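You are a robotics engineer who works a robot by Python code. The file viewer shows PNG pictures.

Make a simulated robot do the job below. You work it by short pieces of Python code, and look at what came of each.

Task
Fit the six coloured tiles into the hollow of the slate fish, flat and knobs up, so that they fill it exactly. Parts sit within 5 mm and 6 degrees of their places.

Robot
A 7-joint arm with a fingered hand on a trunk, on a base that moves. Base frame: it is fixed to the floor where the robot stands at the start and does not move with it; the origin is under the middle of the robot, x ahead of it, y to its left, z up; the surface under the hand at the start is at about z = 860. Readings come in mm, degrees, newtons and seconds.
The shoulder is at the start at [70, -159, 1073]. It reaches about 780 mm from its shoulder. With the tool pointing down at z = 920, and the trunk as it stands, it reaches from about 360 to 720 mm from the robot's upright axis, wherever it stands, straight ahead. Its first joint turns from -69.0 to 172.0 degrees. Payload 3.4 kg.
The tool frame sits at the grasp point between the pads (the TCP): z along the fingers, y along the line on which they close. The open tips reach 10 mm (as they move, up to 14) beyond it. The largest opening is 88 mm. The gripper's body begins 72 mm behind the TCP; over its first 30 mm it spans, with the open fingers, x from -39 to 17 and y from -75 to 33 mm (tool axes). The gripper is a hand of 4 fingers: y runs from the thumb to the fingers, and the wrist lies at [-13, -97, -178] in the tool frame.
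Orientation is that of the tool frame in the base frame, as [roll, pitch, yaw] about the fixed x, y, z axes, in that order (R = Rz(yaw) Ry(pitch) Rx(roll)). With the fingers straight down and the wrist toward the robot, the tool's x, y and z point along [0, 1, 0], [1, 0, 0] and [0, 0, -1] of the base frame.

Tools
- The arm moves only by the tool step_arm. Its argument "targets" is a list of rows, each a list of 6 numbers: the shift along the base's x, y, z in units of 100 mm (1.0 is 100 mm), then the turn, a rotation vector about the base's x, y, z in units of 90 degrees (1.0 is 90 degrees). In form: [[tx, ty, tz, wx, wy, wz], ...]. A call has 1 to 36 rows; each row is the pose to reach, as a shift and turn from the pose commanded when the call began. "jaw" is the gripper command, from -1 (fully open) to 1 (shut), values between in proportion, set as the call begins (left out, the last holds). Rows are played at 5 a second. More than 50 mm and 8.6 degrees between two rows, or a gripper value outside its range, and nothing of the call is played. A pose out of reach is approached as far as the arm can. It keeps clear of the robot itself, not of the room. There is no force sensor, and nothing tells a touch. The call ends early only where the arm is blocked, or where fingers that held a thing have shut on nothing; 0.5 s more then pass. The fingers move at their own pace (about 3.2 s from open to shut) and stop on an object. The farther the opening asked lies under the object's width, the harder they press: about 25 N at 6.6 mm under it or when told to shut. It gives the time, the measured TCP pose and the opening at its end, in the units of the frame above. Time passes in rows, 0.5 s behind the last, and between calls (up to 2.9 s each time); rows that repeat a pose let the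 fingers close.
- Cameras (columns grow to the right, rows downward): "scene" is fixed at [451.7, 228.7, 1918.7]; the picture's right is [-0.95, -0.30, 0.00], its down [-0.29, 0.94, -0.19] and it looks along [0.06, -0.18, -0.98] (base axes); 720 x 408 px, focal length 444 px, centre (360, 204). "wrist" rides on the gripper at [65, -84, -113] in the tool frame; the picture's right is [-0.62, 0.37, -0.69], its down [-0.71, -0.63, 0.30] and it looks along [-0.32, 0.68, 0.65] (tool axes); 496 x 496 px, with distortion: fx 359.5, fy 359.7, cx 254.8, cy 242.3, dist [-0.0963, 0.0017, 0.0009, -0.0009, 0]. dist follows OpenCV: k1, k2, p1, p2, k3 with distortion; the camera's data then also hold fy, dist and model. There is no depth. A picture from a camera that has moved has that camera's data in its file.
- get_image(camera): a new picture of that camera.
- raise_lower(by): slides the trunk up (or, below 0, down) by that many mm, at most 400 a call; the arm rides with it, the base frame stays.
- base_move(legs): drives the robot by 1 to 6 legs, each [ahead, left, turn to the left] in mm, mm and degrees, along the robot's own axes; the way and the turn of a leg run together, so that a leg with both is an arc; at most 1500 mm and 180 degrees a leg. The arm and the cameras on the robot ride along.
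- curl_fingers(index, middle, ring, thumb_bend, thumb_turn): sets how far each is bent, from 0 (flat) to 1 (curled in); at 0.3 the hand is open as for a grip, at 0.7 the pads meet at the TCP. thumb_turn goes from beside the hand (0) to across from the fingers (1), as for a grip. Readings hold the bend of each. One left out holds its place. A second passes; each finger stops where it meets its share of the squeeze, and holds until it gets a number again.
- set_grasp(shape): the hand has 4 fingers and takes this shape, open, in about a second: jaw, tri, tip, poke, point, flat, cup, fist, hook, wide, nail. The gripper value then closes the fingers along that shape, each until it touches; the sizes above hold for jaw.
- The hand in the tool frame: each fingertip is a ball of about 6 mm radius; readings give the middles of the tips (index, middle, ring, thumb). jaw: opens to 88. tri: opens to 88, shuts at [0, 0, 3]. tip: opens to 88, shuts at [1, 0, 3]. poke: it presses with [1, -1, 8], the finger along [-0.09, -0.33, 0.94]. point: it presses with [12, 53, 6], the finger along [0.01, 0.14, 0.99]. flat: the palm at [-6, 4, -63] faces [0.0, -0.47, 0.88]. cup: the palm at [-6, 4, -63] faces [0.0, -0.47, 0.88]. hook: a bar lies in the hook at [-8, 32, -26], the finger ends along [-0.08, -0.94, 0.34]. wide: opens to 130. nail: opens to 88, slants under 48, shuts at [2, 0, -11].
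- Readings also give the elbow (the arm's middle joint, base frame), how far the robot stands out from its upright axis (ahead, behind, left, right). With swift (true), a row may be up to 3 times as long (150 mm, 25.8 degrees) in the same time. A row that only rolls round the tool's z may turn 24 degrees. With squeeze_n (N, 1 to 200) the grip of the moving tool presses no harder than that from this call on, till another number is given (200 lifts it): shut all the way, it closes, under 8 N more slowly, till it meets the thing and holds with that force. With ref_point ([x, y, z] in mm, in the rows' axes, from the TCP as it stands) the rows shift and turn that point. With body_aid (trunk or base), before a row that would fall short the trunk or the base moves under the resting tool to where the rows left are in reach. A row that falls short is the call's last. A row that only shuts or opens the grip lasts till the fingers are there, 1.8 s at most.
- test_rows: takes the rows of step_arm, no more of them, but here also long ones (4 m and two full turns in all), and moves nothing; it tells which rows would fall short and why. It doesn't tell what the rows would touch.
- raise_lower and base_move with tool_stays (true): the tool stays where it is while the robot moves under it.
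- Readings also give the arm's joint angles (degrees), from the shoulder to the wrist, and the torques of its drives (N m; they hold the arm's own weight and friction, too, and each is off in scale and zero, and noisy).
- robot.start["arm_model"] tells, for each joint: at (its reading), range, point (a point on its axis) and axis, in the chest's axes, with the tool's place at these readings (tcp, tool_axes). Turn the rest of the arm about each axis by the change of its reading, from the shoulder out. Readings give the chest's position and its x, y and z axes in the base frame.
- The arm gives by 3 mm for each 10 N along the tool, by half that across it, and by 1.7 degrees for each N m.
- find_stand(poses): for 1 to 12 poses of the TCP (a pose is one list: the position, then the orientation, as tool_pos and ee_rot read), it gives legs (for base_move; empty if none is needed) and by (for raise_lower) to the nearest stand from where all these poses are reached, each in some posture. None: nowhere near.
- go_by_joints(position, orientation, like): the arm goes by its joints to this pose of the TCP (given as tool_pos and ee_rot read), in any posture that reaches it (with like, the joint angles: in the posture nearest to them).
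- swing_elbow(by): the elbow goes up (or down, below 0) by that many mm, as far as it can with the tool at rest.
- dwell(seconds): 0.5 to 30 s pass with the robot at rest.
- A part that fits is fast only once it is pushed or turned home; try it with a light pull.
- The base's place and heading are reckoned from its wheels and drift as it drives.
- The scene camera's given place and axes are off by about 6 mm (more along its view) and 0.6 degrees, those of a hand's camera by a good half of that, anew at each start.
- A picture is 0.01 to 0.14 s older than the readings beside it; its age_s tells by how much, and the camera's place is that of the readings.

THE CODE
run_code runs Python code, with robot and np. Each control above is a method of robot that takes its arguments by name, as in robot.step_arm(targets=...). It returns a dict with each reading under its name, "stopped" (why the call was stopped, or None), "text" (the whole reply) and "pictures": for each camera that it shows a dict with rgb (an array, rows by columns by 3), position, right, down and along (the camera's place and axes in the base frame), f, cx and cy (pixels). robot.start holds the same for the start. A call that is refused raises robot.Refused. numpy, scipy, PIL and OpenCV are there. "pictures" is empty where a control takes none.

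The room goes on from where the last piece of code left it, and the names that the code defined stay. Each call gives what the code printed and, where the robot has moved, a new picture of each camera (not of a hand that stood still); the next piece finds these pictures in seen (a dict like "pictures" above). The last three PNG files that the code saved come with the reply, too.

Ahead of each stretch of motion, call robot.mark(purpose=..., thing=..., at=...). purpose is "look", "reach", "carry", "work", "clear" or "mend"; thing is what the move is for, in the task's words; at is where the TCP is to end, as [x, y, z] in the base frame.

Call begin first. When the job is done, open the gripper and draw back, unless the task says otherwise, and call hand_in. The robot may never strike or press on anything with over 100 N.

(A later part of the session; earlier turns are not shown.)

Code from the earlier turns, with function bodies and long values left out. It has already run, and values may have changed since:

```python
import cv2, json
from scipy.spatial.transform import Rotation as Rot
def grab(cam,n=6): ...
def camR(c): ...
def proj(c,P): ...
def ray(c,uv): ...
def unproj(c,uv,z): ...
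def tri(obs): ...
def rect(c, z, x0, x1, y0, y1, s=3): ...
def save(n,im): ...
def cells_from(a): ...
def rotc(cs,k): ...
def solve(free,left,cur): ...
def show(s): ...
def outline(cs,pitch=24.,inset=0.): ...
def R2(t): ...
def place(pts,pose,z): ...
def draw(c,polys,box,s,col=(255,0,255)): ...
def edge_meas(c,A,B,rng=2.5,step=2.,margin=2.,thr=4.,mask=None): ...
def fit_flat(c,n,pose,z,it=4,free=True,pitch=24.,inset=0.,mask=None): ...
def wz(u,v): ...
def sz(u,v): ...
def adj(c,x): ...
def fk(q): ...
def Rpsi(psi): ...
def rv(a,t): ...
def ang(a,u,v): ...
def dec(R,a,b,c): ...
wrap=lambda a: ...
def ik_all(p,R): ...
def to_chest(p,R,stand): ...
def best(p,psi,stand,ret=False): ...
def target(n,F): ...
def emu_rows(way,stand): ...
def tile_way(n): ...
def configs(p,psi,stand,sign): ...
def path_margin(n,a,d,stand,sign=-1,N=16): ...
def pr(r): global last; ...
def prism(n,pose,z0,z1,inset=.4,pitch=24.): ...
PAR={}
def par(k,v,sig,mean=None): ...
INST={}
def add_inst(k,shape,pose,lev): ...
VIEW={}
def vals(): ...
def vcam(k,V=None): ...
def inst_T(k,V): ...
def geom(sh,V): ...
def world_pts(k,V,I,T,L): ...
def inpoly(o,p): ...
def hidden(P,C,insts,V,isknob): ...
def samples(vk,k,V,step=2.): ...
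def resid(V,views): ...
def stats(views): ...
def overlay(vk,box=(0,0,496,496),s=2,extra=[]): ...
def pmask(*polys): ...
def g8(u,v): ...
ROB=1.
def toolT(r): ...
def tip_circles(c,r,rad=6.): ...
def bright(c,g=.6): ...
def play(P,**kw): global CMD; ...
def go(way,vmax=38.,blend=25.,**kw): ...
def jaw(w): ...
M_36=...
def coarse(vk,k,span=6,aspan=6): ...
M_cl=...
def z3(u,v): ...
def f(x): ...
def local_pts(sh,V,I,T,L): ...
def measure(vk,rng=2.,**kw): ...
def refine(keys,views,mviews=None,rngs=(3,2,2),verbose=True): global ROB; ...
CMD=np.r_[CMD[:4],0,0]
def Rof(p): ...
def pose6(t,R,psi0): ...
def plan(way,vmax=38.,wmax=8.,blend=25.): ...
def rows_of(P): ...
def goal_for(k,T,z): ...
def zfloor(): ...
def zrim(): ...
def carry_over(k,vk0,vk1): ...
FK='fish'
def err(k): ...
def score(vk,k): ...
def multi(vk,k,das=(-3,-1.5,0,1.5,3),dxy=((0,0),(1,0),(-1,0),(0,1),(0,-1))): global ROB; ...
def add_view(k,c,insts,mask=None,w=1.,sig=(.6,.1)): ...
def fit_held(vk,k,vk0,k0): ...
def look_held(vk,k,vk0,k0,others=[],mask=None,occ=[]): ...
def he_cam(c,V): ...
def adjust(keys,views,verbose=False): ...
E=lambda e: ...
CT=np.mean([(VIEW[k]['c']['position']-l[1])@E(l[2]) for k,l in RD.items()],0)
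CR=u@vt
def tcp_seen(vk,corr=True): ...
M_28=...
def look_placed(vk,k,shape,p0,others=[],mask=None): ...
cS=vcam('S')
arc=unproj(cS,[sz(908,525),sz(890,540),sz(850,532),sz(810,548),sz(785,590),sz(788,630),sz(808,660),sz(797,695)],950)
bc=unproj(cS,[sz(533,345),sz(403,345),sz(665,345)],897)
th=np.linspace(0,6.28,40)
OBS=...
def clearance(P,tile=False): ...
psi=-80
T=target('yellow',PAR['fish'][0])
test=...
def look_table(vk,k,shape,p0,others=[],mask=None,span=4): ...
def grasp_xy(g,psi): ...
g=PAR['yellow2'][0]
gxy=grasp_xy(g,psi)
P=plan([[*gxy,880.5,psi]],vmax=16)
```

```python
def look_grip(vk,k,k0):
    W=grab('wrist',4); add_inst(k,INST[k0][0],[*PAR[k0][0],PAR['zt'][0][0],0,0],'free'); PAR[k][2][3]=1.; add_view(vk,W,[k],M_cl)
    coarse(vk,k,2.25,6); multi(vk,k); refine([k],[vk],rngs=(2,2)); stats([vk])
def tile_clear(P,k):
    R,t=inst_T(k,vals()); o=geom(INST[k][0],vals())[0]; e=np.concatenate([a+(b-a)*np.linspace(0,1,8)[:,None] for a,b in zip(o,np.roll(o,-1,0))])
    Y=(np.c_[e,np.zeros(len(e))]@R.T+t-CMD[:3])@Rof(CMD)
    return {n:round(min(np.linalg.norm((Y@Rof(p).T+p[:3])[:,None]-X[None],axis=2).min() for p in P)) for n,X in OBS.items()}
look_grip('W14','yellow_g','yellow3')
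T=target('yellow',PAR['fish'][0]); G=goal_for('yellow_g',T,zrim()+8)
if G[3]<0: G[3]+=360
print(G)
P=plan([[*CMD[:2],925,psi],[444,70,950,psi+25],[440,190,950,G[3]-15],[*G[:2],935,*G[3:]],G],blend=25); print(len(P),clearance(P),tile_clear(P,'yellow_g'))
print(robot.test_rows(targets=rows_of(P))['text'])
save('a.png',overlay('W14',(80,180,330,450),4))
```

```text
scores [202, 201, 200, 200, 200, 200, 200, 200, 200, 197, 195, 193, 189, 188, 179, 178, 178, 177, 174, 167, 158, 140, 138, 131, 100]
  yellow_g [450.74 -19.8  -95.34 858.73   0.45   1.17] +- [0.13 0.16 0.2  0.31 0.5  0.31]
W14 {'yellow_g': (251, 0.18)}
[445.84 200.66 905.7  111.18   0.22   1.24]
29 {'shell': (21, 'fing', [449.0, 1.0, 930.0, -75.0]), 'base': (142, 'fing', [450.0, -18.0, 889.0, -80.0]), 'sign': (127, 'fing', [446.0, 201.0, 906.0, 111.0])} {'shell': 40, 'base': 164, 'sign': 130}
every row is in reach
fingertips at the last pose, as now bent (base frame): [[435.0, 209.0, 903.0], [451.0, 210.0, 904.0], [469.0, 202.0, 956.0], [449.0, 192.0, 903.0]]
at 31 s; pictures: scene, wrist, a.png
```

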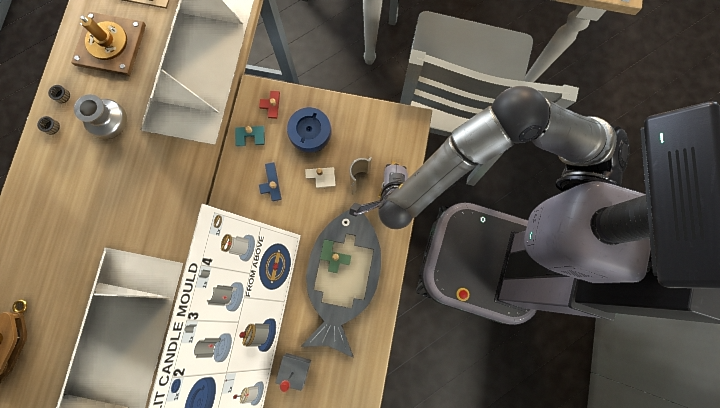

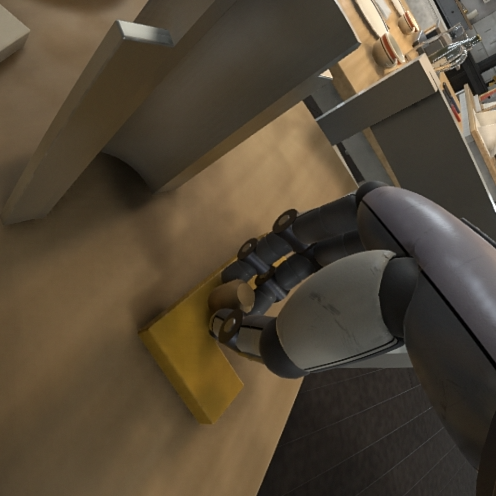

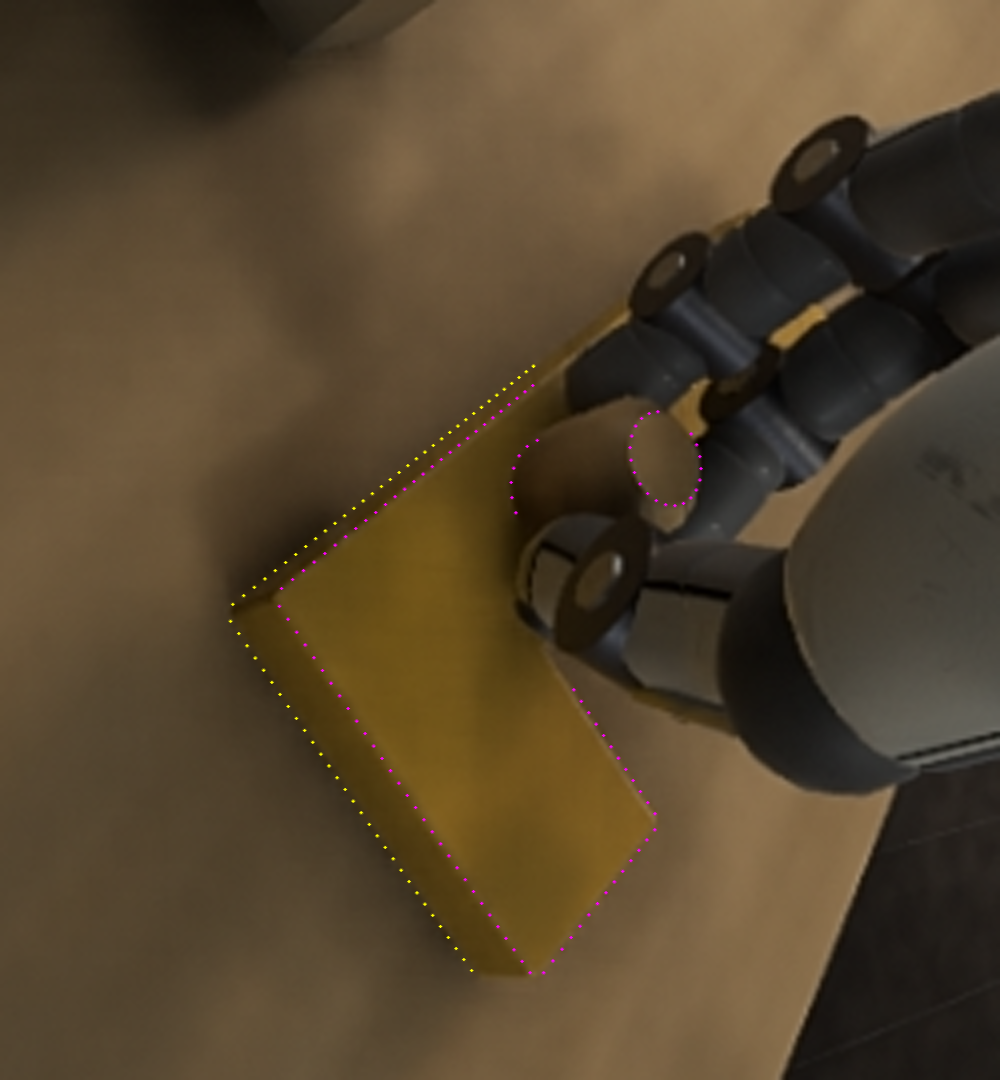

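```python
robot.mark(purpose='carry',thing='yellow tile',at=[float(G[0]),float(G[1]),890])
r=play(P)
look_held('W15','yellow_h','W14','yellow_g',others=['green_p'])
save('a.png',overlay('W15',(0,60,400,496),3))
```

```text
stopped None | t 37.3 pos [445.4, 200.2, 906.2] rot [179.2, -1.1, -158.7] w 7.4
  q [94.4, 2.1, 85.6, 68.2, -54.4, -63.3, -53.0] elbow [349.7, -142.3, 1090.5] chest [1.4, -0.0, 1073.1] base [0.9, 3.0, -0.2]
  tips [[7.9, 10.8, 4.2], [-6.6, 8.1, 3.4], [-21.0, -4.9, -49.1], [0.5, -10.6, 3.4]] bend [0.65, 0.69, 0.97, 0.66, 1.0] tq [11.57, 0.31, 5.73, -0.88, 0.33, 0.25, 0.12]
  CMD [445.84 200.66 905.7  111.18   0.22   1.24] rows 29
pred [441.78 200.7   95.58 884.57   0.21   0.28]
scores [230, 178, 178, 152, 149, 128, 125, 119, 117, 108, 106, 103, 96, 95, 93, 77, 74, 70, 70, 69, 68, 59, 59, 58, 53]
  yellow_h [441.48 199.06  93.79 883.75  -0.09   2.7 ] +- [0.12 0.16 0.16 0.35 0.44 0.3 ]
     v_W15 [-0.08 -0.87  0.53  0.1  -0.13 -0.26] +- [0.21 0.17 0.28 0.07 0.08 0.05]
W15 {'yellow_h': (261, 0.09), 'fish': (204, 0.13), 'green_p': (188, 0.15)}
yellow_h err in fish axes [ 3.43 -3.18] ang -2.05 z over floor 15.93 tilt [-0.09  2.7 ]
in tool [ 3.24  0.87 23.75]
at 37 s; pictures: scene, wrist, a.png
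```

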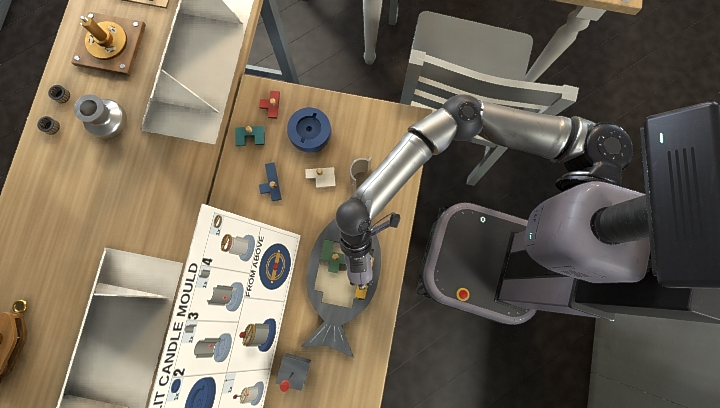

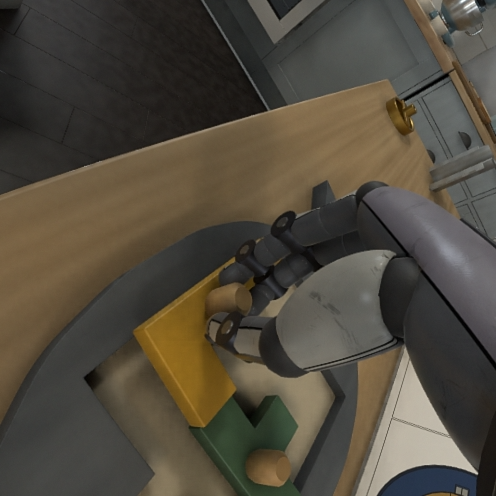

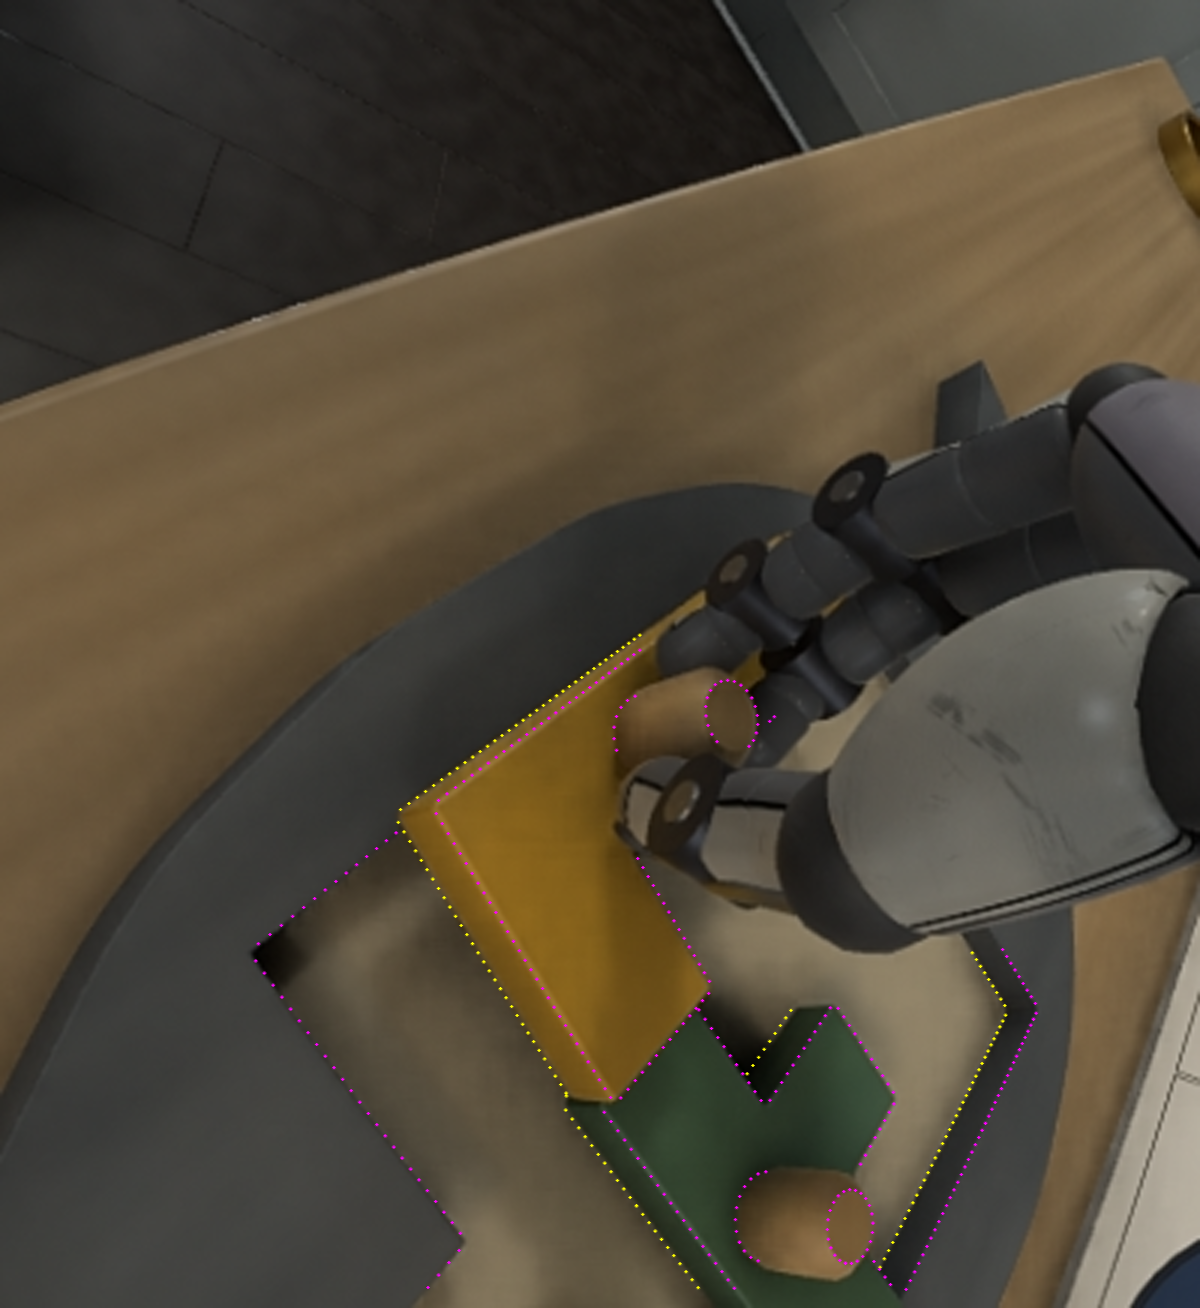

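```python
def multi(vk,k,das=(-3,-1.5,0,1.5,3),dxy=((0,0),(1,0),(-1,0),(0,1),(0,-1))):
    global ROB
    p0=PAR[k][0].copy(); res=[]; rs=np.random.RandomState(0)
    def run(p):
        global ROB
        PAR[k][0]=p
        for rng in (3,2,2):
            ROB=3. if rng>2.2 else 1.; measure(vk,rng,only=[k]); M=VIEW[vk]['M']; VIEW[vk]['M']={k:M[k]}; adjust([k],[vk])
        res.append((score(vk,k),PAR[k][0].copy()))
    run(p0.copy()); PAR[k][0]=p0.copy(); pc=coarse(vk,k,3,6).copy(); run(pc.copy())
    for i in range(24):
        b=pc if i<12 else max(res,key=lambda r:r[0])[1]
        run(b+rs.randn(len(p0))*np.array([.6,.6,1,.3,1,1])[:len(p0)])
    res.sort(key=lambda r:-r[0]); PAR[k][0]=res[0][1]; print('scores',[round(r[0]) for r in res[:12]])
for vk,k in (('W12','yellow2'),('W13','yellow3')): VIEW[vk]['insts']=['yellow']; VIEW[vk]['M']={}; d=PAR['yellow'][0]-PAR.pop(k)[0]; PAR['v_'+vk][0][:2]+=d[:2]
def glob(show=('he','zt','tile','hol','bev','knob','intr')):
    refine(list(PAR),list(VIEW),rngs=(2,2),verbose=False)
    for k in show+(FK,): print(k,PAR[k][0],end='; ')
    print()
glob(); err('green_p'); err('yellow_h')
T=target('yellow',PAR['fish'][0]); G=goal_for('yellow_h',T,zfloor()+11.5); print(G)
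r=go([G],vmax=10)
look_held('W16','yellow_h2','W15','yellow_h',others=['green_p'])
save('a.png',overlay('W16',(60,200,380,496),3))
```

```text
he [ 0.57  0.88 -1.66 -0.06 -0.38  0.01]; zt [858.44]; tile [10.01  0.51]; hol [ 9.48 17.61  0.38]; bev [0.48 0.56]; knob [ 6.5  18.12  4.97]; intr [ 1.06  0.37 -3.38  0.32  0.   -0.    0.  ]; fish [491.62 208.15 -84.05]; 
green_p err in fish axes [-0.42  0.61] ang -0.01
yellow_h err in fish axes [ 3.33 -3.28] ang -2.02 z over floor 15.88 tilt [-0.11  2.72]
[447.68 204.41 901.53 113.2    0.38  -1.47]
stopped None | t 38.5 pos [446.6, 204.6, 901.3] rot [-179.8, 1.7, -156.7] w 7.2
  q [94.5, 1.4, 85.1, 68.4, -55.7, -62.2, -54.9] elbow [348.9, -134.2, 1092.0] chest [1.4, -0.0, 1073.1] base [0.9, 3.0, -0.2]
  tips [[7.9, 10.8, 4.2], [-6.6, 8.1, 3.4], [-21.0, -4.9, -49.1], [0.1, -12.2, 2.8]] bend [0.65, 0.68, 0.97, 0.66, 1.0] tq [11.98, 0.2, 5.66, -0.9, 0.3, 0.23, 0.1]
  CMD [447.68 204.41 901.53 113.2    0.38  -1.47] rows 3
pred [443.66 203.56  95.83 879.72  -0.04  -0.07]
scores [240, 240, 239, 239, 239, 239, 239, 239, 239, 239, 239, 239]
 yellow_h2 [443.84 203.2   95.95 879.08  -0.88   0.48] +- [0.1  0.15 0.16 0.32 0.42 0.29]
     v_W16 [-0.1  -1.09  0.36  0.02 -0.09 -0.11] +- [0.18 0.15 0.25 0.07 0.08 0.04]
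W16 {'yellow_h2': (262, 0.08), 'fish': (266, 0.12), 'green_p': (185, 0.1)}
yellow_h2 err in fish axes [-0.03 -0.03] ang 0.0 z over floor 11.15 tilt [-0.88  0.48]
in tool [ 3.36  0.4  24.23]
at 39 s; pictures: scene, wrist, a.png
```

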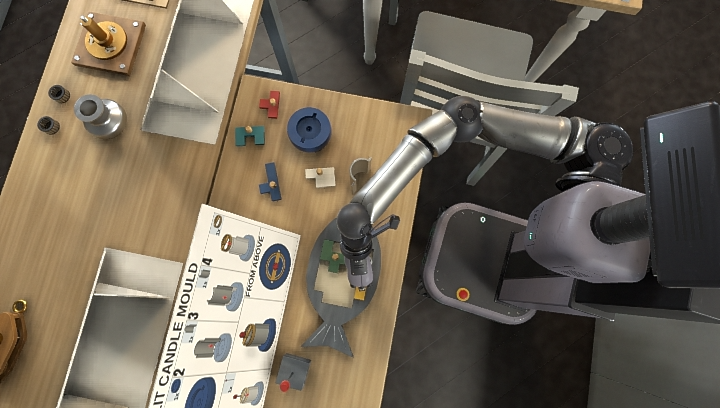

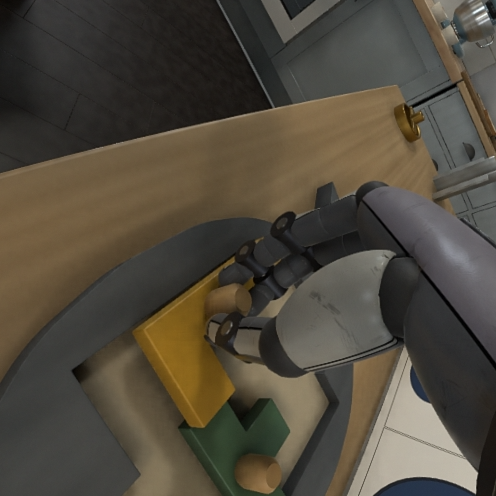

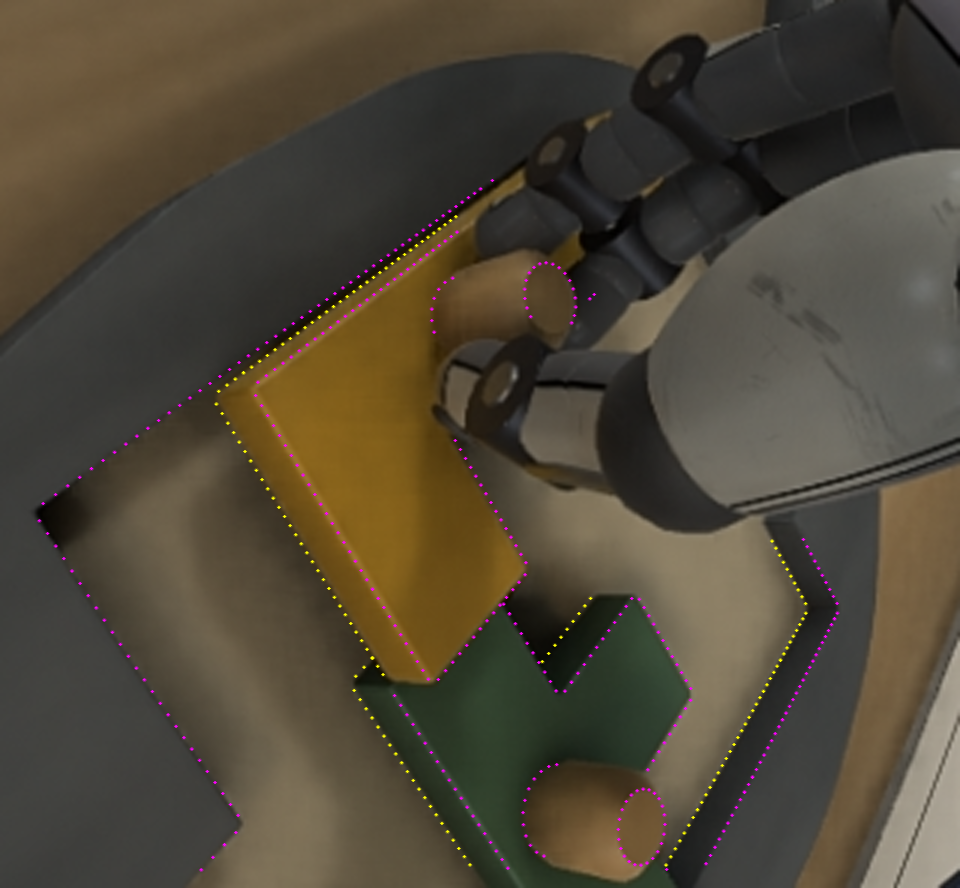

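```python
def insert(k,bias=(0,0),da=0.,zend=.3,ts=(.1,.3,.58,.85,1)):
    F=PAR[FK][0]; Tb=target(INST[k][0],F); Tb[:2]+=R2(F[2])@np.array(bias,float); Tb[2]+=da
    G1=goal_for(k,Tb,PAR[k][0][3]); G2=goal_for(k,Tb,zfloor()+zend)
    return play(np.array([G1+(G2-G1)*t for t in ts]))
def dev(vk): t,R=tcp_seen(vk); print(vk,'seen-cmd',t-CMD[:3],np.degrees(Rot.from_matrix(R@Rof(CMD).T).as_rotvec()))
dev('W16')
r=insert('yellow_h2',(0,.2))
look_held('W17','yellow_h3','W16','yellow_h2',others=['green_p']); dev('W17')
save('a.png',overlay('W17',(60,200,380,496),3))
```

```text
W16 seen-cmd [-1.54  0.85  0.66] [ 0.02 -0.04 -0.17]
stopped None | t 40.2 pos [447.1, 204.1, 891.6] rot [179.7, 2.1, -156.7] w 6.8
  q [93.4, 2.0, 84.4, 69.3, -56.1, -60.5, -55.7] elbow [350.1, -138.1, 1086.6] chest [1.4, -0.0, 1073.1] base [0.9, 3.0, -0.2]
  tips [[7.9, 10.8, 4.2], [-6.6, 8.1, 3.4], [-20.4, -4.8, -51.3], [0.5, -11.1, 3.5]] bend [0.64, 0.69, 0.98, 0.66, 1.0] tq [11.23, 1.07, 5.08, -0.23, 0.18, 0.27, 0.12]
  CMD [447.72 204.05 890.72 113.19   1.26  -1.95] rows 5
pred [444.05 203.24  95.98 868.04  -0.14   0.15]
scores [188, 188, 188, 188, 188, 188, 188, 187, 187, 186, 186, 186]
 yellow_h3 [444.18 203.95  96.38 868.02   0.29  -0.34] +- [0.2  0.25 0.28 0.38 0.44 0.41]
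     v_W17 [-0.31 -0.18  0.41  0.03 -0.04 -0.2 ] +- [0.16 0.14 0.24 0.06 0.08 0.04]
W17 {'yellow_h3': (208, 0.08), 'fish': (249, 0.14), 'green_p': (201, 0.12)}
yellow_h3 err in fish axes [-0.74  0.38] ang 0.43 z over floor 0.09 tilt [ 0.29 -0.34]
in tool [ 3.47  0.88 24.58]
W17 seen-cmd [-1.51  0.95  0.46] [-0.12  0.11 -0.14]
at 40 s; pictures: scene, wrist, a.png
```

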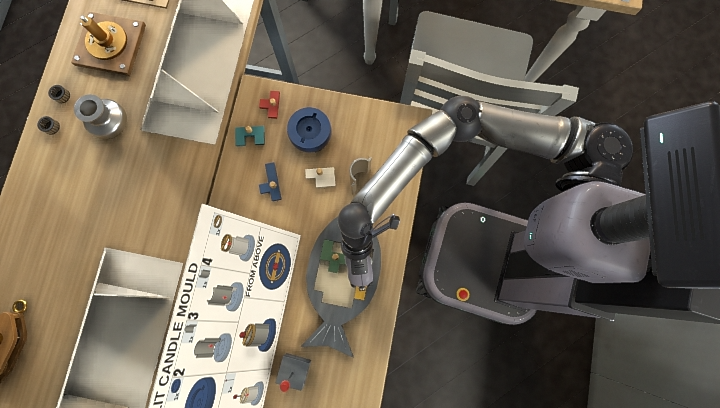

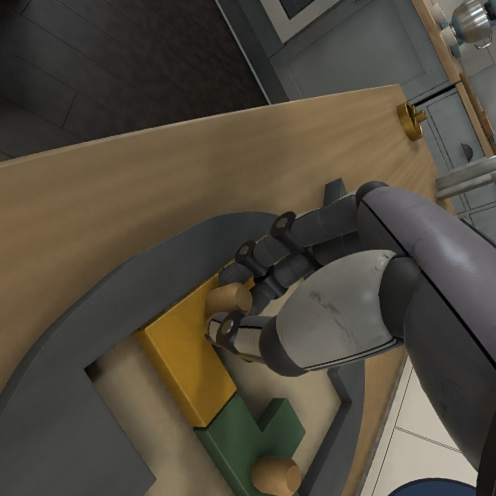

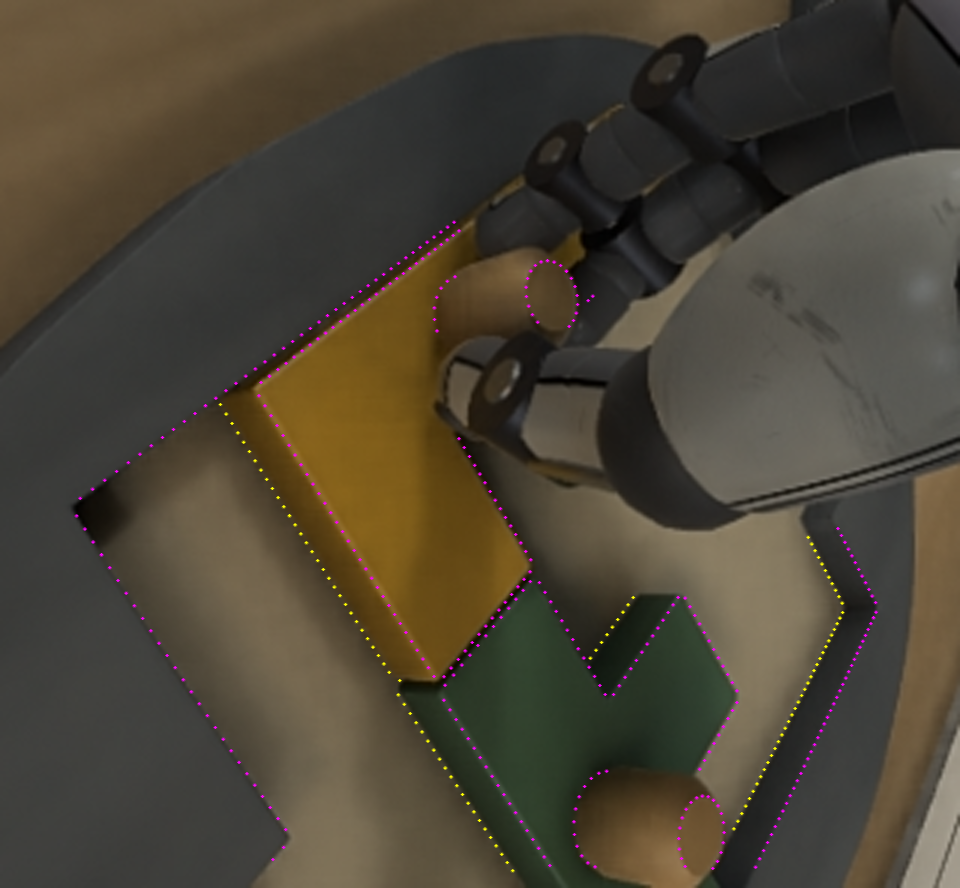

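```python
G=CMD.copy(); G[:2]+=R2(PAR['fish'][0][2])@[.7,-.5]; G[2]-=.3; G[3]-=.3
r=play(np.array([G]))
robot.mark(purpose='clear',thing='yellow tile',at=[float(CMD[0]),float(CMD[1]),930])
r=play(np.array([CMD]),jaw=jaw(28))
look_placed('W18','yellow_p','yellow',PAR['yellow_h3'][0],others=['green_p'])
save('a.png',overlay('W18',(60,200,380,496),3))
```

```text
stopped None | t 41.0 pos [447.1, 203.3, 891.4] rot [179.7, 2.0, -157.2] w 8.2
  q [93.6, 2.3, 84.2, 69.8, -56.2, -60.1, -55.0] elbow [353.6, -141.7, 1084.9] chest [1.4, -0.0, 1073.1] base [0.9, 3.0, -0.2]
  tips [[7.9, 10.8, 4.2], [-6.6, 6.7, 2.8], [-21.7, -4.7, -49.8], [0.6, -11.2, 2.6]] bend [0.64, 0.69, 0.98, 0.66, 1.0] tq [12.26, 1.01, 5.36, -0.54, 0.23, 0.32, 0.14]
  CMD [447.3  203.31 890.42 112.89   1.26  -1.95] rows 1
stopped None | t 42.3 pos [447.2, 203.3, 891.5] rot [179.7, 2.0, -157.2] w 28.8
  q [93.6, 2.3, 84.2, 69.8, -56.2, -60.1, -55.0] elbow [350.1, -141.3, 1086.7] chest [1.4, -0.0, 1073.1] base [0.9, 3.0, -0.2]
  tips [[7.5, 20.3, 3.0], [-7.0, 20.6, 2.6], [-21.0, -6.0, -47.0], [0.0, -20.4, 1.6]] bend [0.57, 0.57, 0.95, 0.57, 1.0] tq [12.01, 0.5, 5.41, -0.69, 0.23, 0.33, 0.14]
  CMD [447.3  203.31 890.42 112.89   1.26  -1.95] rows 1
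scores [119, 117, 117, 117, 117, 117, 116, 116, 116, 116, 116, 116]
  yellow_p [443.34 203.15  96.1 ] +- [0.11 0.1  0.22]
     v_W18 [-1.05 -0.24 -0.48  0.   -0.03 -0.17] +- [0.17 0.14 0.24 0.07 0.08 0.04]
W18 {'yellow_p': (191, 0.26), 'fish': (242, 0.15), 'green_p': (202, 0.13)}
yellow_p err in fish axes [-0.03 -0.54] ang 0.15
at 42 s; pictures: scene, wrist, a.png
```

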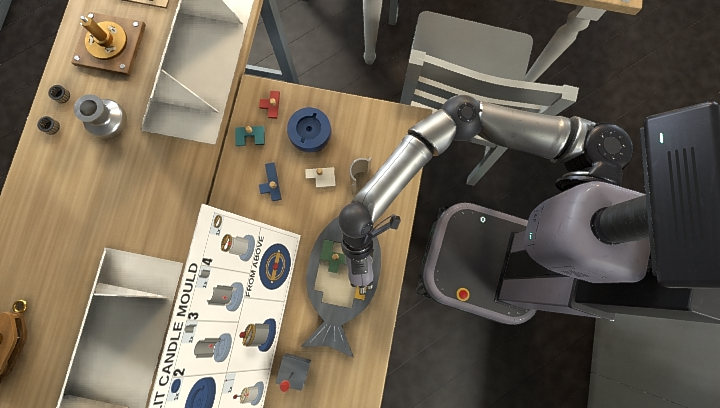

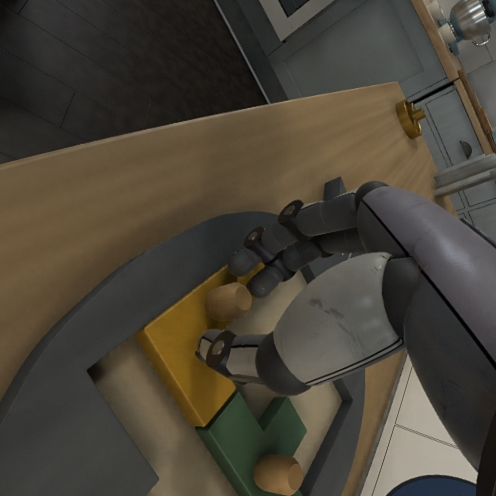

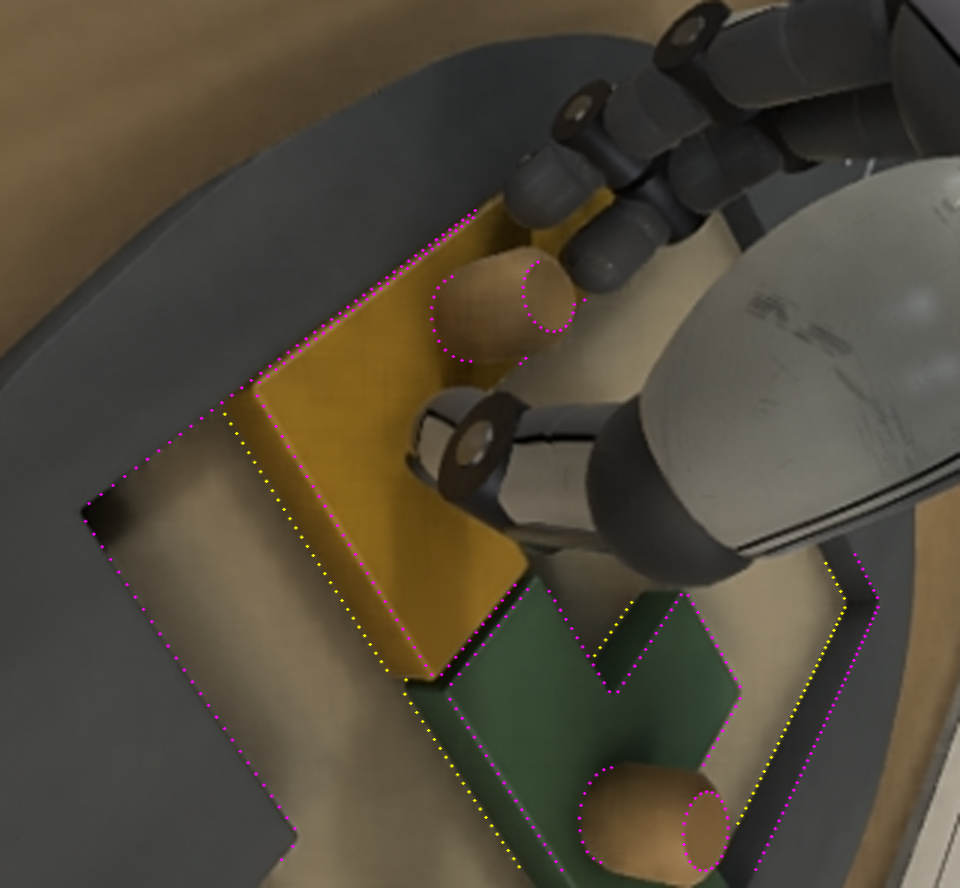

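```python
P=plan([[*CMD[:2],930,*CMD[3:]],[530,140,1000,95]],blend=25); print(clearance(P))
robot.mark(purpose='reach',thing='blue tile',at=[717,66,880])
r=play(P,jaw=jaw(36))
W=grab('wrist',4); add_view('W19',W,['fish','green_p','yellow_p'],M_36); refine(['v_W19'],['W19'],rngs=(4,3,2)); stats(['W19'])
r=robot.base_move(legs=[[92,0,20]],tool_stays=True); pr(r); print(r['text'])
```

```text
{'shell': (83, 'tips', [530.0, 140.0, 1000.0, 95.0]), 'base': (195, 'fing', [530.0, 140.0, 1000.0, 95.0]), 'sign': (120, 'fing', [530.0, 140.0, 1000.0, 95.0])}
stopped None | t 44.3 pos [530.3, 140.5, 999.1] rot [179.9, -0.2, -175.0] w 36.0
  q [103.7, 6.0, 87.5, 55.7, -51.3, -70.8, -47.8] elbow [343.0, -159.5, 1138.9] chest [1.5, -0.3, 1073.1] base [0.9, 3.0, -0.2]
  tips [[7.9, 24.1, 2.9], [-7.8, 22.9, 3.2], [-21.0, -6.0, -47.0], [0.2, -24.1, 1.7]] bend [0.54, 0.53, 0.95, 0.53, 1.0] tq [13.31, 0.62, 4.46, -1.41, 0.25, 0.28, 0.19]
  CMD [ 530.  140. 1000.   95.    0.    0.] rows 8
     v_W19 [ 0.11 -0.32  0.02 -0.12 -0.01  0.03] +- [0.33 0.22 0.27 0.06 0.07 0.04]
W19 {'fish': (323, 0.12), 'green_p': (198, 0.14), 'yellow_p': (217, 0.16)}
stopped None | t 47.6 pos [530.6, 138.9, 998.9] rot [-179.9, 0.0, -175.1] w 36.0
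  q [112.3, 50.1, 81.9, 106.5, -60.9, -60.1, -22.0] elbow [451.8, -230.6, 1144.3] chest [90.2, 14.9, 1073.5] base [89.3, 18.1, 19.8]
  tips [[7.9, 24.1, 2.9], [-7.8, 22.9, 3.2], [-21.0, -6.0, -47.0], [0.2, -24.1, 1.7]] bend [0.54, 0.53, 0.95, 0.53, 1.0] tq [9.86, -0.96, 5.58, -1.28, 0.19, 0.35, 0.21]
time_s: 47.6
tool_pos: [530.6, 138.9, 998.9]
ee_rot: [-179.9, 0.0, -175.1]
gripper_width: 36.0
shape: tri
bend: [0.54, 0.53, 0.95, 0.53, 1.0]
fingertips: [[7.9, 24.1, 2.9], [-7.8, 22.9, 3.2], [-21.0, -6.0, -47.0], [0.2, -24.1, 1.7]]
joint angles: [112.3, 50.1, 81.9, 106.5, -60.9, -60.1, -22.0]
joint torques: [9.86, -0.96, 5.58, -1.28, 0.19, 0.35, 0.21]
elbow: [451.8, -230.6, 1144.3]
trunk travel left (down, up): [-696.0, 144.0]
robot x, y, heading: [89.3, 18.1, 19.8]
stands out: [502.0, 257.0, 266.0, 423.0]
chest position: [90.2, 14.9, 1073.5]
chest axes: [[0.941, 0.3384, -0.0008], [-0.3384, 0.941, 0.0012], [0.0011, -0.0009, 1.0]]
at 48 s; pictures: scene, wrist
```

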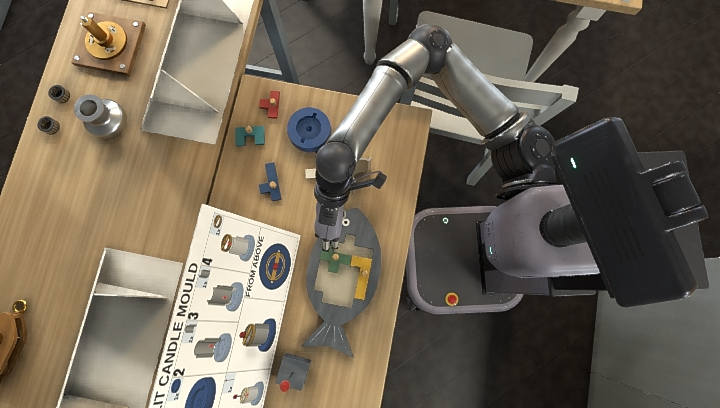

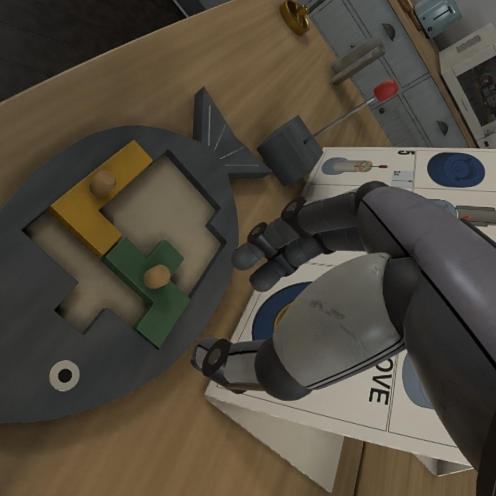

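```python
par('fr',np.zeros(6),[5,5,.3,.01,.01,.6])
def add_view(k,c,insts,mask=None,w=1.,sig=(.6,.1)):
    VIEW[k]=dict(c=c,insts=list(insts),mask=mask,w=w,M={})
    if 'dist' in c: par('v_'+k,np.zeros(6),[sig[0]]*3+[sig[1]]*3); VIEW[k]['frame']='fr'
def tcp_seen(vk):
    V=vals(); V['he']=np.zeros(6); c=vcam(vk,V); R=camR(c).T@CR; return c['position']-R@CT,R
W=grab('wrist',4); add_view('W20',W,['fish','green_p','yellow_p'],M_36)
sh=cv2.phaseCorrelate(VIEW['W19']['c']['rgb'][120:420,0:185].mean(2),W['rgb'][120:420,0:185].mean(2),cv2.createHanningWindow((185,300),cv2.CV_32F))[0]; print(sh)
X=np.array([[492,208,875.]]); u=proj(vcam('W19'),X)+sh; PAR['fr'][0][:2]=(X-unproj(vcam('W20'),u,875))[0,:2]
refine(['fr','v_W20'],['W20'],rngs=(3,2,2)); stats(['W20']); glob(('he','fr')); err('green_p'); err('yellow_p')
t,R=tcp_seen('W20'); print(pose6(t,R,95)); dev('W19')
CMD=np.r_[t,pose6(t,R,95)[3],0,0]
rows_of0=rows_of
def rows_of(P):
    Q=Rot.from_rotvec([0,0,-np.radians(PAR['fr'][0][5])]).as_matrix()
    return [[float(v) for v in (*(Q@r[:3]),*(Q@r[3:]))] for r in rows_of0(P)]
OBS['side']=np.array([[616+150*s,165+14*s,z] for s in np.linspace(0,1,12) for z in np.linspace(860,865+258*s,12)])
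for psi in (80,90):
    g=PAR['blue'][0]; gxy=grasp_xy(g,psi); T=target('blue',PAR['fish'][0]); d=wrap(T[2]-g[2])
    P=plan([[620,75,985,psi+4],[*gxy,950,psi],[*gxy,908,psi]],blend=30); print(len(P),clearance(np.r_[P,[[*gxy,880,psi,0,0]]]))
    test=list(P[::3])+[P[-1],[*gxy,880,psi],[*gxy,960,psi],[600,90,1000,psi+d/2],[*T[:2],960,psi+d],[*T[:2],888,psi+d]]
    print(robot.test_rows(targets=rows_of(test))['text'])
```

```text
(1.1754913094885353, -2.588447710398384)
        fr [-1.39  0.08  0.11 -0.    0.    0.23] +- [0.73 0.64 0.27 0.01 0.01 0.11]
     v_W20 [-0.02  0.    0.43 -0.04  0.02  0.01] +- [0.6  0.6  0.35 0.06 0.08 0.1 ]
W20 {'fish': (325, 0.13), 'green_p': (195, 0.13), 'yellow_p': (218, 0.14)}
he [ 0.59  0.42 -1.56 -0.07 -0.36 -0.07]; fr [-1.4   0.38  0.09 -0.    0.    0.23]; fish [491.48 208.47 -83.97]; 
green_p err in fish axes [-0.4   0.52] ang -0.04
yellow_p err in fish axes [ 0.01 -0.63] ang 0.02
[529.15 139.47 999.74  94.93  -0.22  -0.17]
W19 seen-cmd [-0.75  0.38  0.4 ] [ 0.01  0.19 -0.08]
10 {'shell': (61, 'tips', [579.0, 104.0, 992.0, 89.0]), 'base': (54, 'fing', [718.0, 67.0, 880.0, 80.0]), 'sign': (42, 'fing', [674.0, 71.0, 966.0, 82.0]), 'side': (43, 'fing', [674.0, 71.0, 966.0, 82.0])}
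every row is in reach
fingertips at the last pose, as now bent (base frame): [[523.0, 154.0, 885.0], [514.0, 141.0, 885.0], [482.0, 146.0, 935.0], [478.0, 174.0, 886.0]]
10 {'shell': (63, 'tips', [579.0, 104.0, 992.0, 94.0]), 'base': (51, 'fing', [718.0, 67.0, 880.0, 90.0]), 'sign': (40, 'fing', [641.0, 74.0, 978.0, 93.0]), 'side': (41, 'fing', [641.0, 74.0, 978.0, 93.0])}
every row is in reach
fingertips at the last pose, as now bent (base frame): [[524.0, 158.0, 885.0], [518.0, 144.0, 885.0], [485.0, 144.0, 935.0], [476.0, 170.0, 886.0]]
at 48 s; pictures: scene, wrist
```

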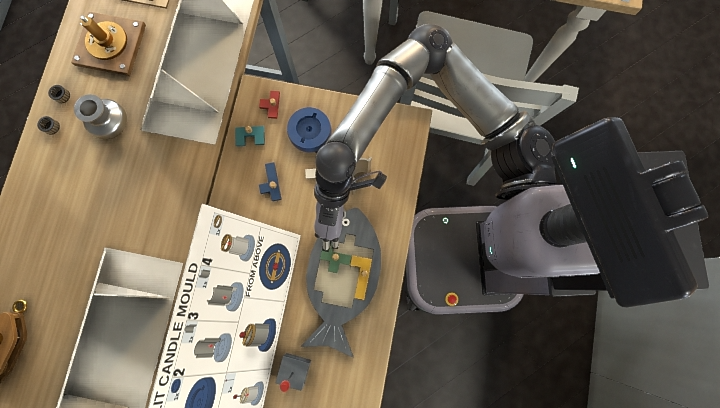

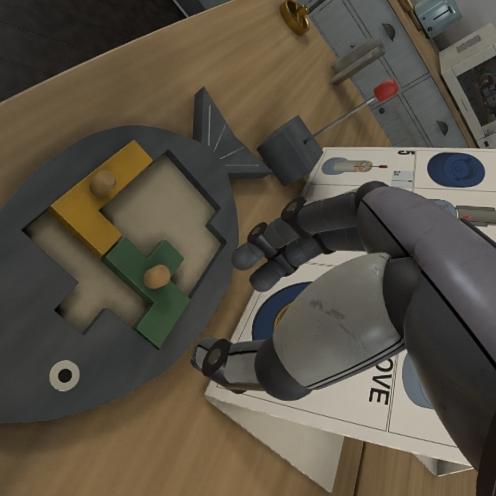

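```python
r=play(P)
look_table('W21','blue2','blue',PAR['blue'][0]); dev('W21')
save('a.png',overlay('W21',(60,180,340,480),4))
```

```text
stopped None | t 50.2 pos [720.2, 65.1, 907.1] rot [-179.9, -0.1, -180.0] w 36.0
  q [96.3, 40.9, 80.2, 58.8, -51.6, -66.7, -60.3] elbow [481.1, -185.8, 1095.3] chest [90.3, 14.8, 1073.3] base [89.2, 18.1, 19.8]
  tips [[7.9, 24.1, 2.9], [-7.8, 22.9, 3.2], [-21.0, -6.0, -47.0], [0.2, -24.1, 1.7]] bend [0.54, 0.53, 0.95, 0.53, 1.0] tq [12.32, 0.3, 4.65, -0.59, 0.18, 0.35, 0.2]
  CMD [717.68  67.16 908.    90.     0.     0.  ] rows 10
scores [263, 261, 261, 261, 261, 261, 261, 261, 261, 259, 259, 259]
     blue2 [716.29  67.62 -60.17] +- [0.05 0.07 0.08]
W21 {'blue2': (304, 0.11)}
moved [-0.99  0.46  0.07]
W21 seen-cmd [-1.2  -1.06 -1.87] [-0.01  0.    0.26]
at 50 s; pictures: scene, wrist, a.png
```

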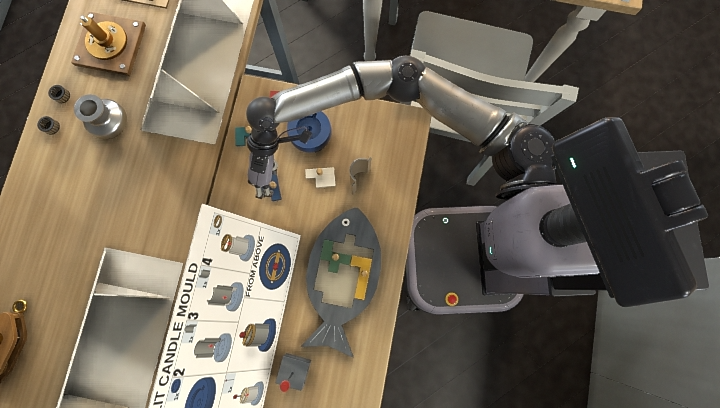

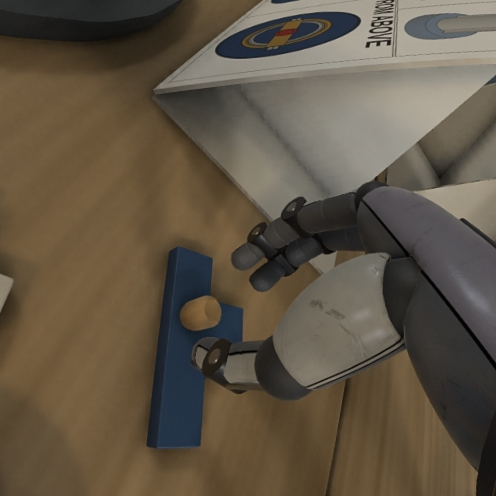

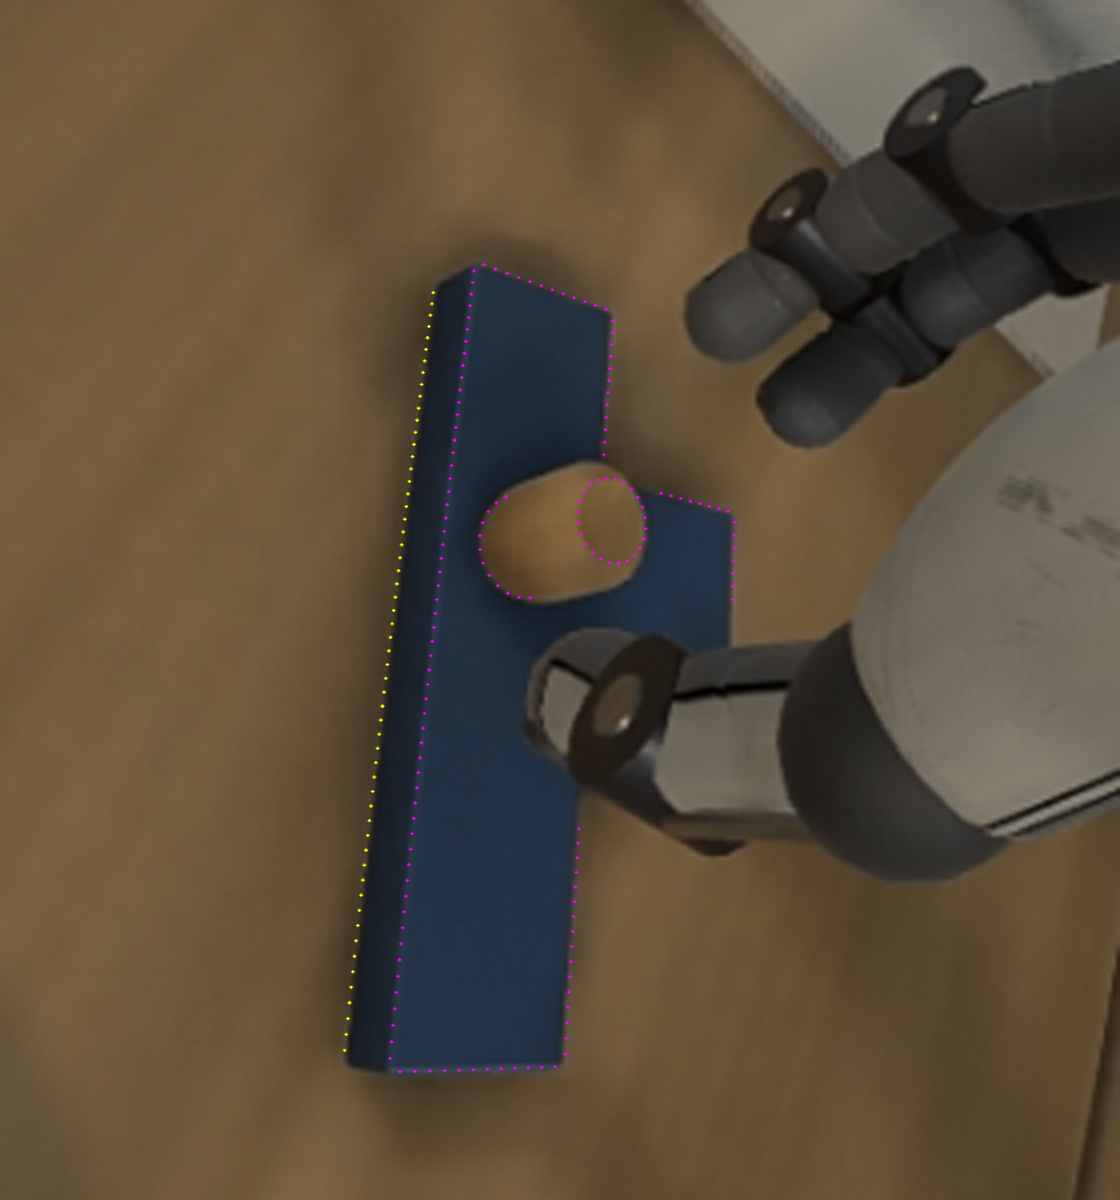

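```python
def descend_close(vk,k,vk2,k2,vk3,k3):
    g=PAR[k][0]; t,R=tcp_seen(vk); G=CMD.copy(); G[:3]+=np.r_[g[:2]-(Rpsi(CMD[3])@[.3,.7,0])[:2],880.8]-t
    r=go([G],vmax=16,jaw=jaw(28))
    look_table(vk2,k2,INST[k][0],g,mask=M_28,span=2); t,R=tcp_seen(vk2); o=(np.r_[PAR[k2][0][:2],PAR['zt'][0]+10]-t)@R; print('knob in tool',o)
    if np.abs(o[:2]).max()<2.5 and score(vk2,k2)>80:
        r=play(np.array([CMD]),jaw=jaw(7.5)); look_grip(vk3,k3,k2); save('a.png',overlay(vk3,(60,180,340,480),4))
    else: save('a.png',overlay(vk2,(60,180,340,480),4))
descend_close('W21','blue2','W22','blue3','W23','blue_g')
T=target('blue',PAR['fish'][0]); G=goal_for('blue_g',T,zfloor()+34); print(G)
P=plan([[*CMD[:2],935,psi],[680,66,1000,psi-12],[560,105,1005,G[3]+25],[*G[:2],965,*G[3:]],G],blend=25); print(len(P),clearance(P),tile_clear(P,'blue_g'))
print(robot.test_rows(targets=rows_of(P))['text'])
```

```text
stopped None | t 51.7 pos [719.9, 66.6, 880.8] rot [-179.9, -0.1, -180.0] w 28.0
  q [92.8, 40.6, 81.8, 58.3, -52.9, -64.9, -61.4] elbow [482.0, -184.7, 1077.9] chest [90.3, 14.8, 1073.0] base [89.2, 18.1, 19.8]
  tips [[7.6, 19.5, 2.6], [-7.1, 20.3, 4.0], [-21.0, -6.0, -47.0], [0.7, -20.7, 1.5]] bend [0.57, 0.57, 0.95, 0.58, 1.0] tq [12.14, 0.53, 4.85, -0.36, 0.24, 0.34, 0.15]
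  CMD [717.79  67.98 882.67  90.     0.     0.  ] rows 5
scores [224, 224, 224, 224, 224, 224, 224, 224, 224, 224, 224, 224]
     blue3 [716.74  68.34 -60.12] +- [0.06 0.06 0.09]
W22 {'blue3': (257, 0.12)}
moved [0.45 0.72 0.05]
knob in tool [ 0.82  0.15 12.68]
stopped None | t 53.7 pos [719.9, 66.6, 880.8] rot [-179.9, -0.1, -180.0] w 10.3
  q [92.8, 40.6, 81.8, 58.3, -52.9, -64.9, -61.3] elbow [482.0, -184.7, 1077.9] chest [90.3, 14.8, 1073.0] base [89.2, 18.1, 19.8]
  tips [[6.4, 9.7, 3.3], [-8.6, 8.6, 2.4], [-20.9, -4.6, -54.1], [0.8, -10.6, 2.3]] bend [0.66, 0.68, 1.0, 0.65, 1.0] tq [12.83, -0.61, 4.66, -0.24, 0.22, 0.36, 0.19]
  CMD [717.79  67.98 882.67  90.     0.     0.  ] rows 1
scores [271, 271, 271, 271, 271, 271, 271, 268, 268, 268, 268, 268]
    blue_g [716.99  68.25 -58.72 859.81  -0.99  -0.07] +- [0.11 0.1  0.22 0.15 0.35 0.26]
W23 {'blue_g': (295, 0.07)}
[495.57 160.27 925.1  -25.26  -0.36  -0.92]
21 {'shell': (67, 'tips', [584.0, 97.0, 1004.0, 15.0]), 'base': (53, 'fing', [718.0, 68.0, 891.0, 90.0]), 'sign': (45, 'fing', [712.0, 68.0, 943.0, 88.0]), 'side': (46, 'fing', [712.0, 68.0, 943.0, 88.0])} {'shell': 44, 'base': 67, 'sign': 60, 'side': 62}
every row is in reach
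fingertips at the last pose, as now bent (base frame): [[509.0, 162.0, 922.0], [502.0, 149.0, 923.0], [483.0, 144.0, 979.0], [487.0, 165.0, 923.0]]
at 54 s; pictures: scene, wrist, a.png
```

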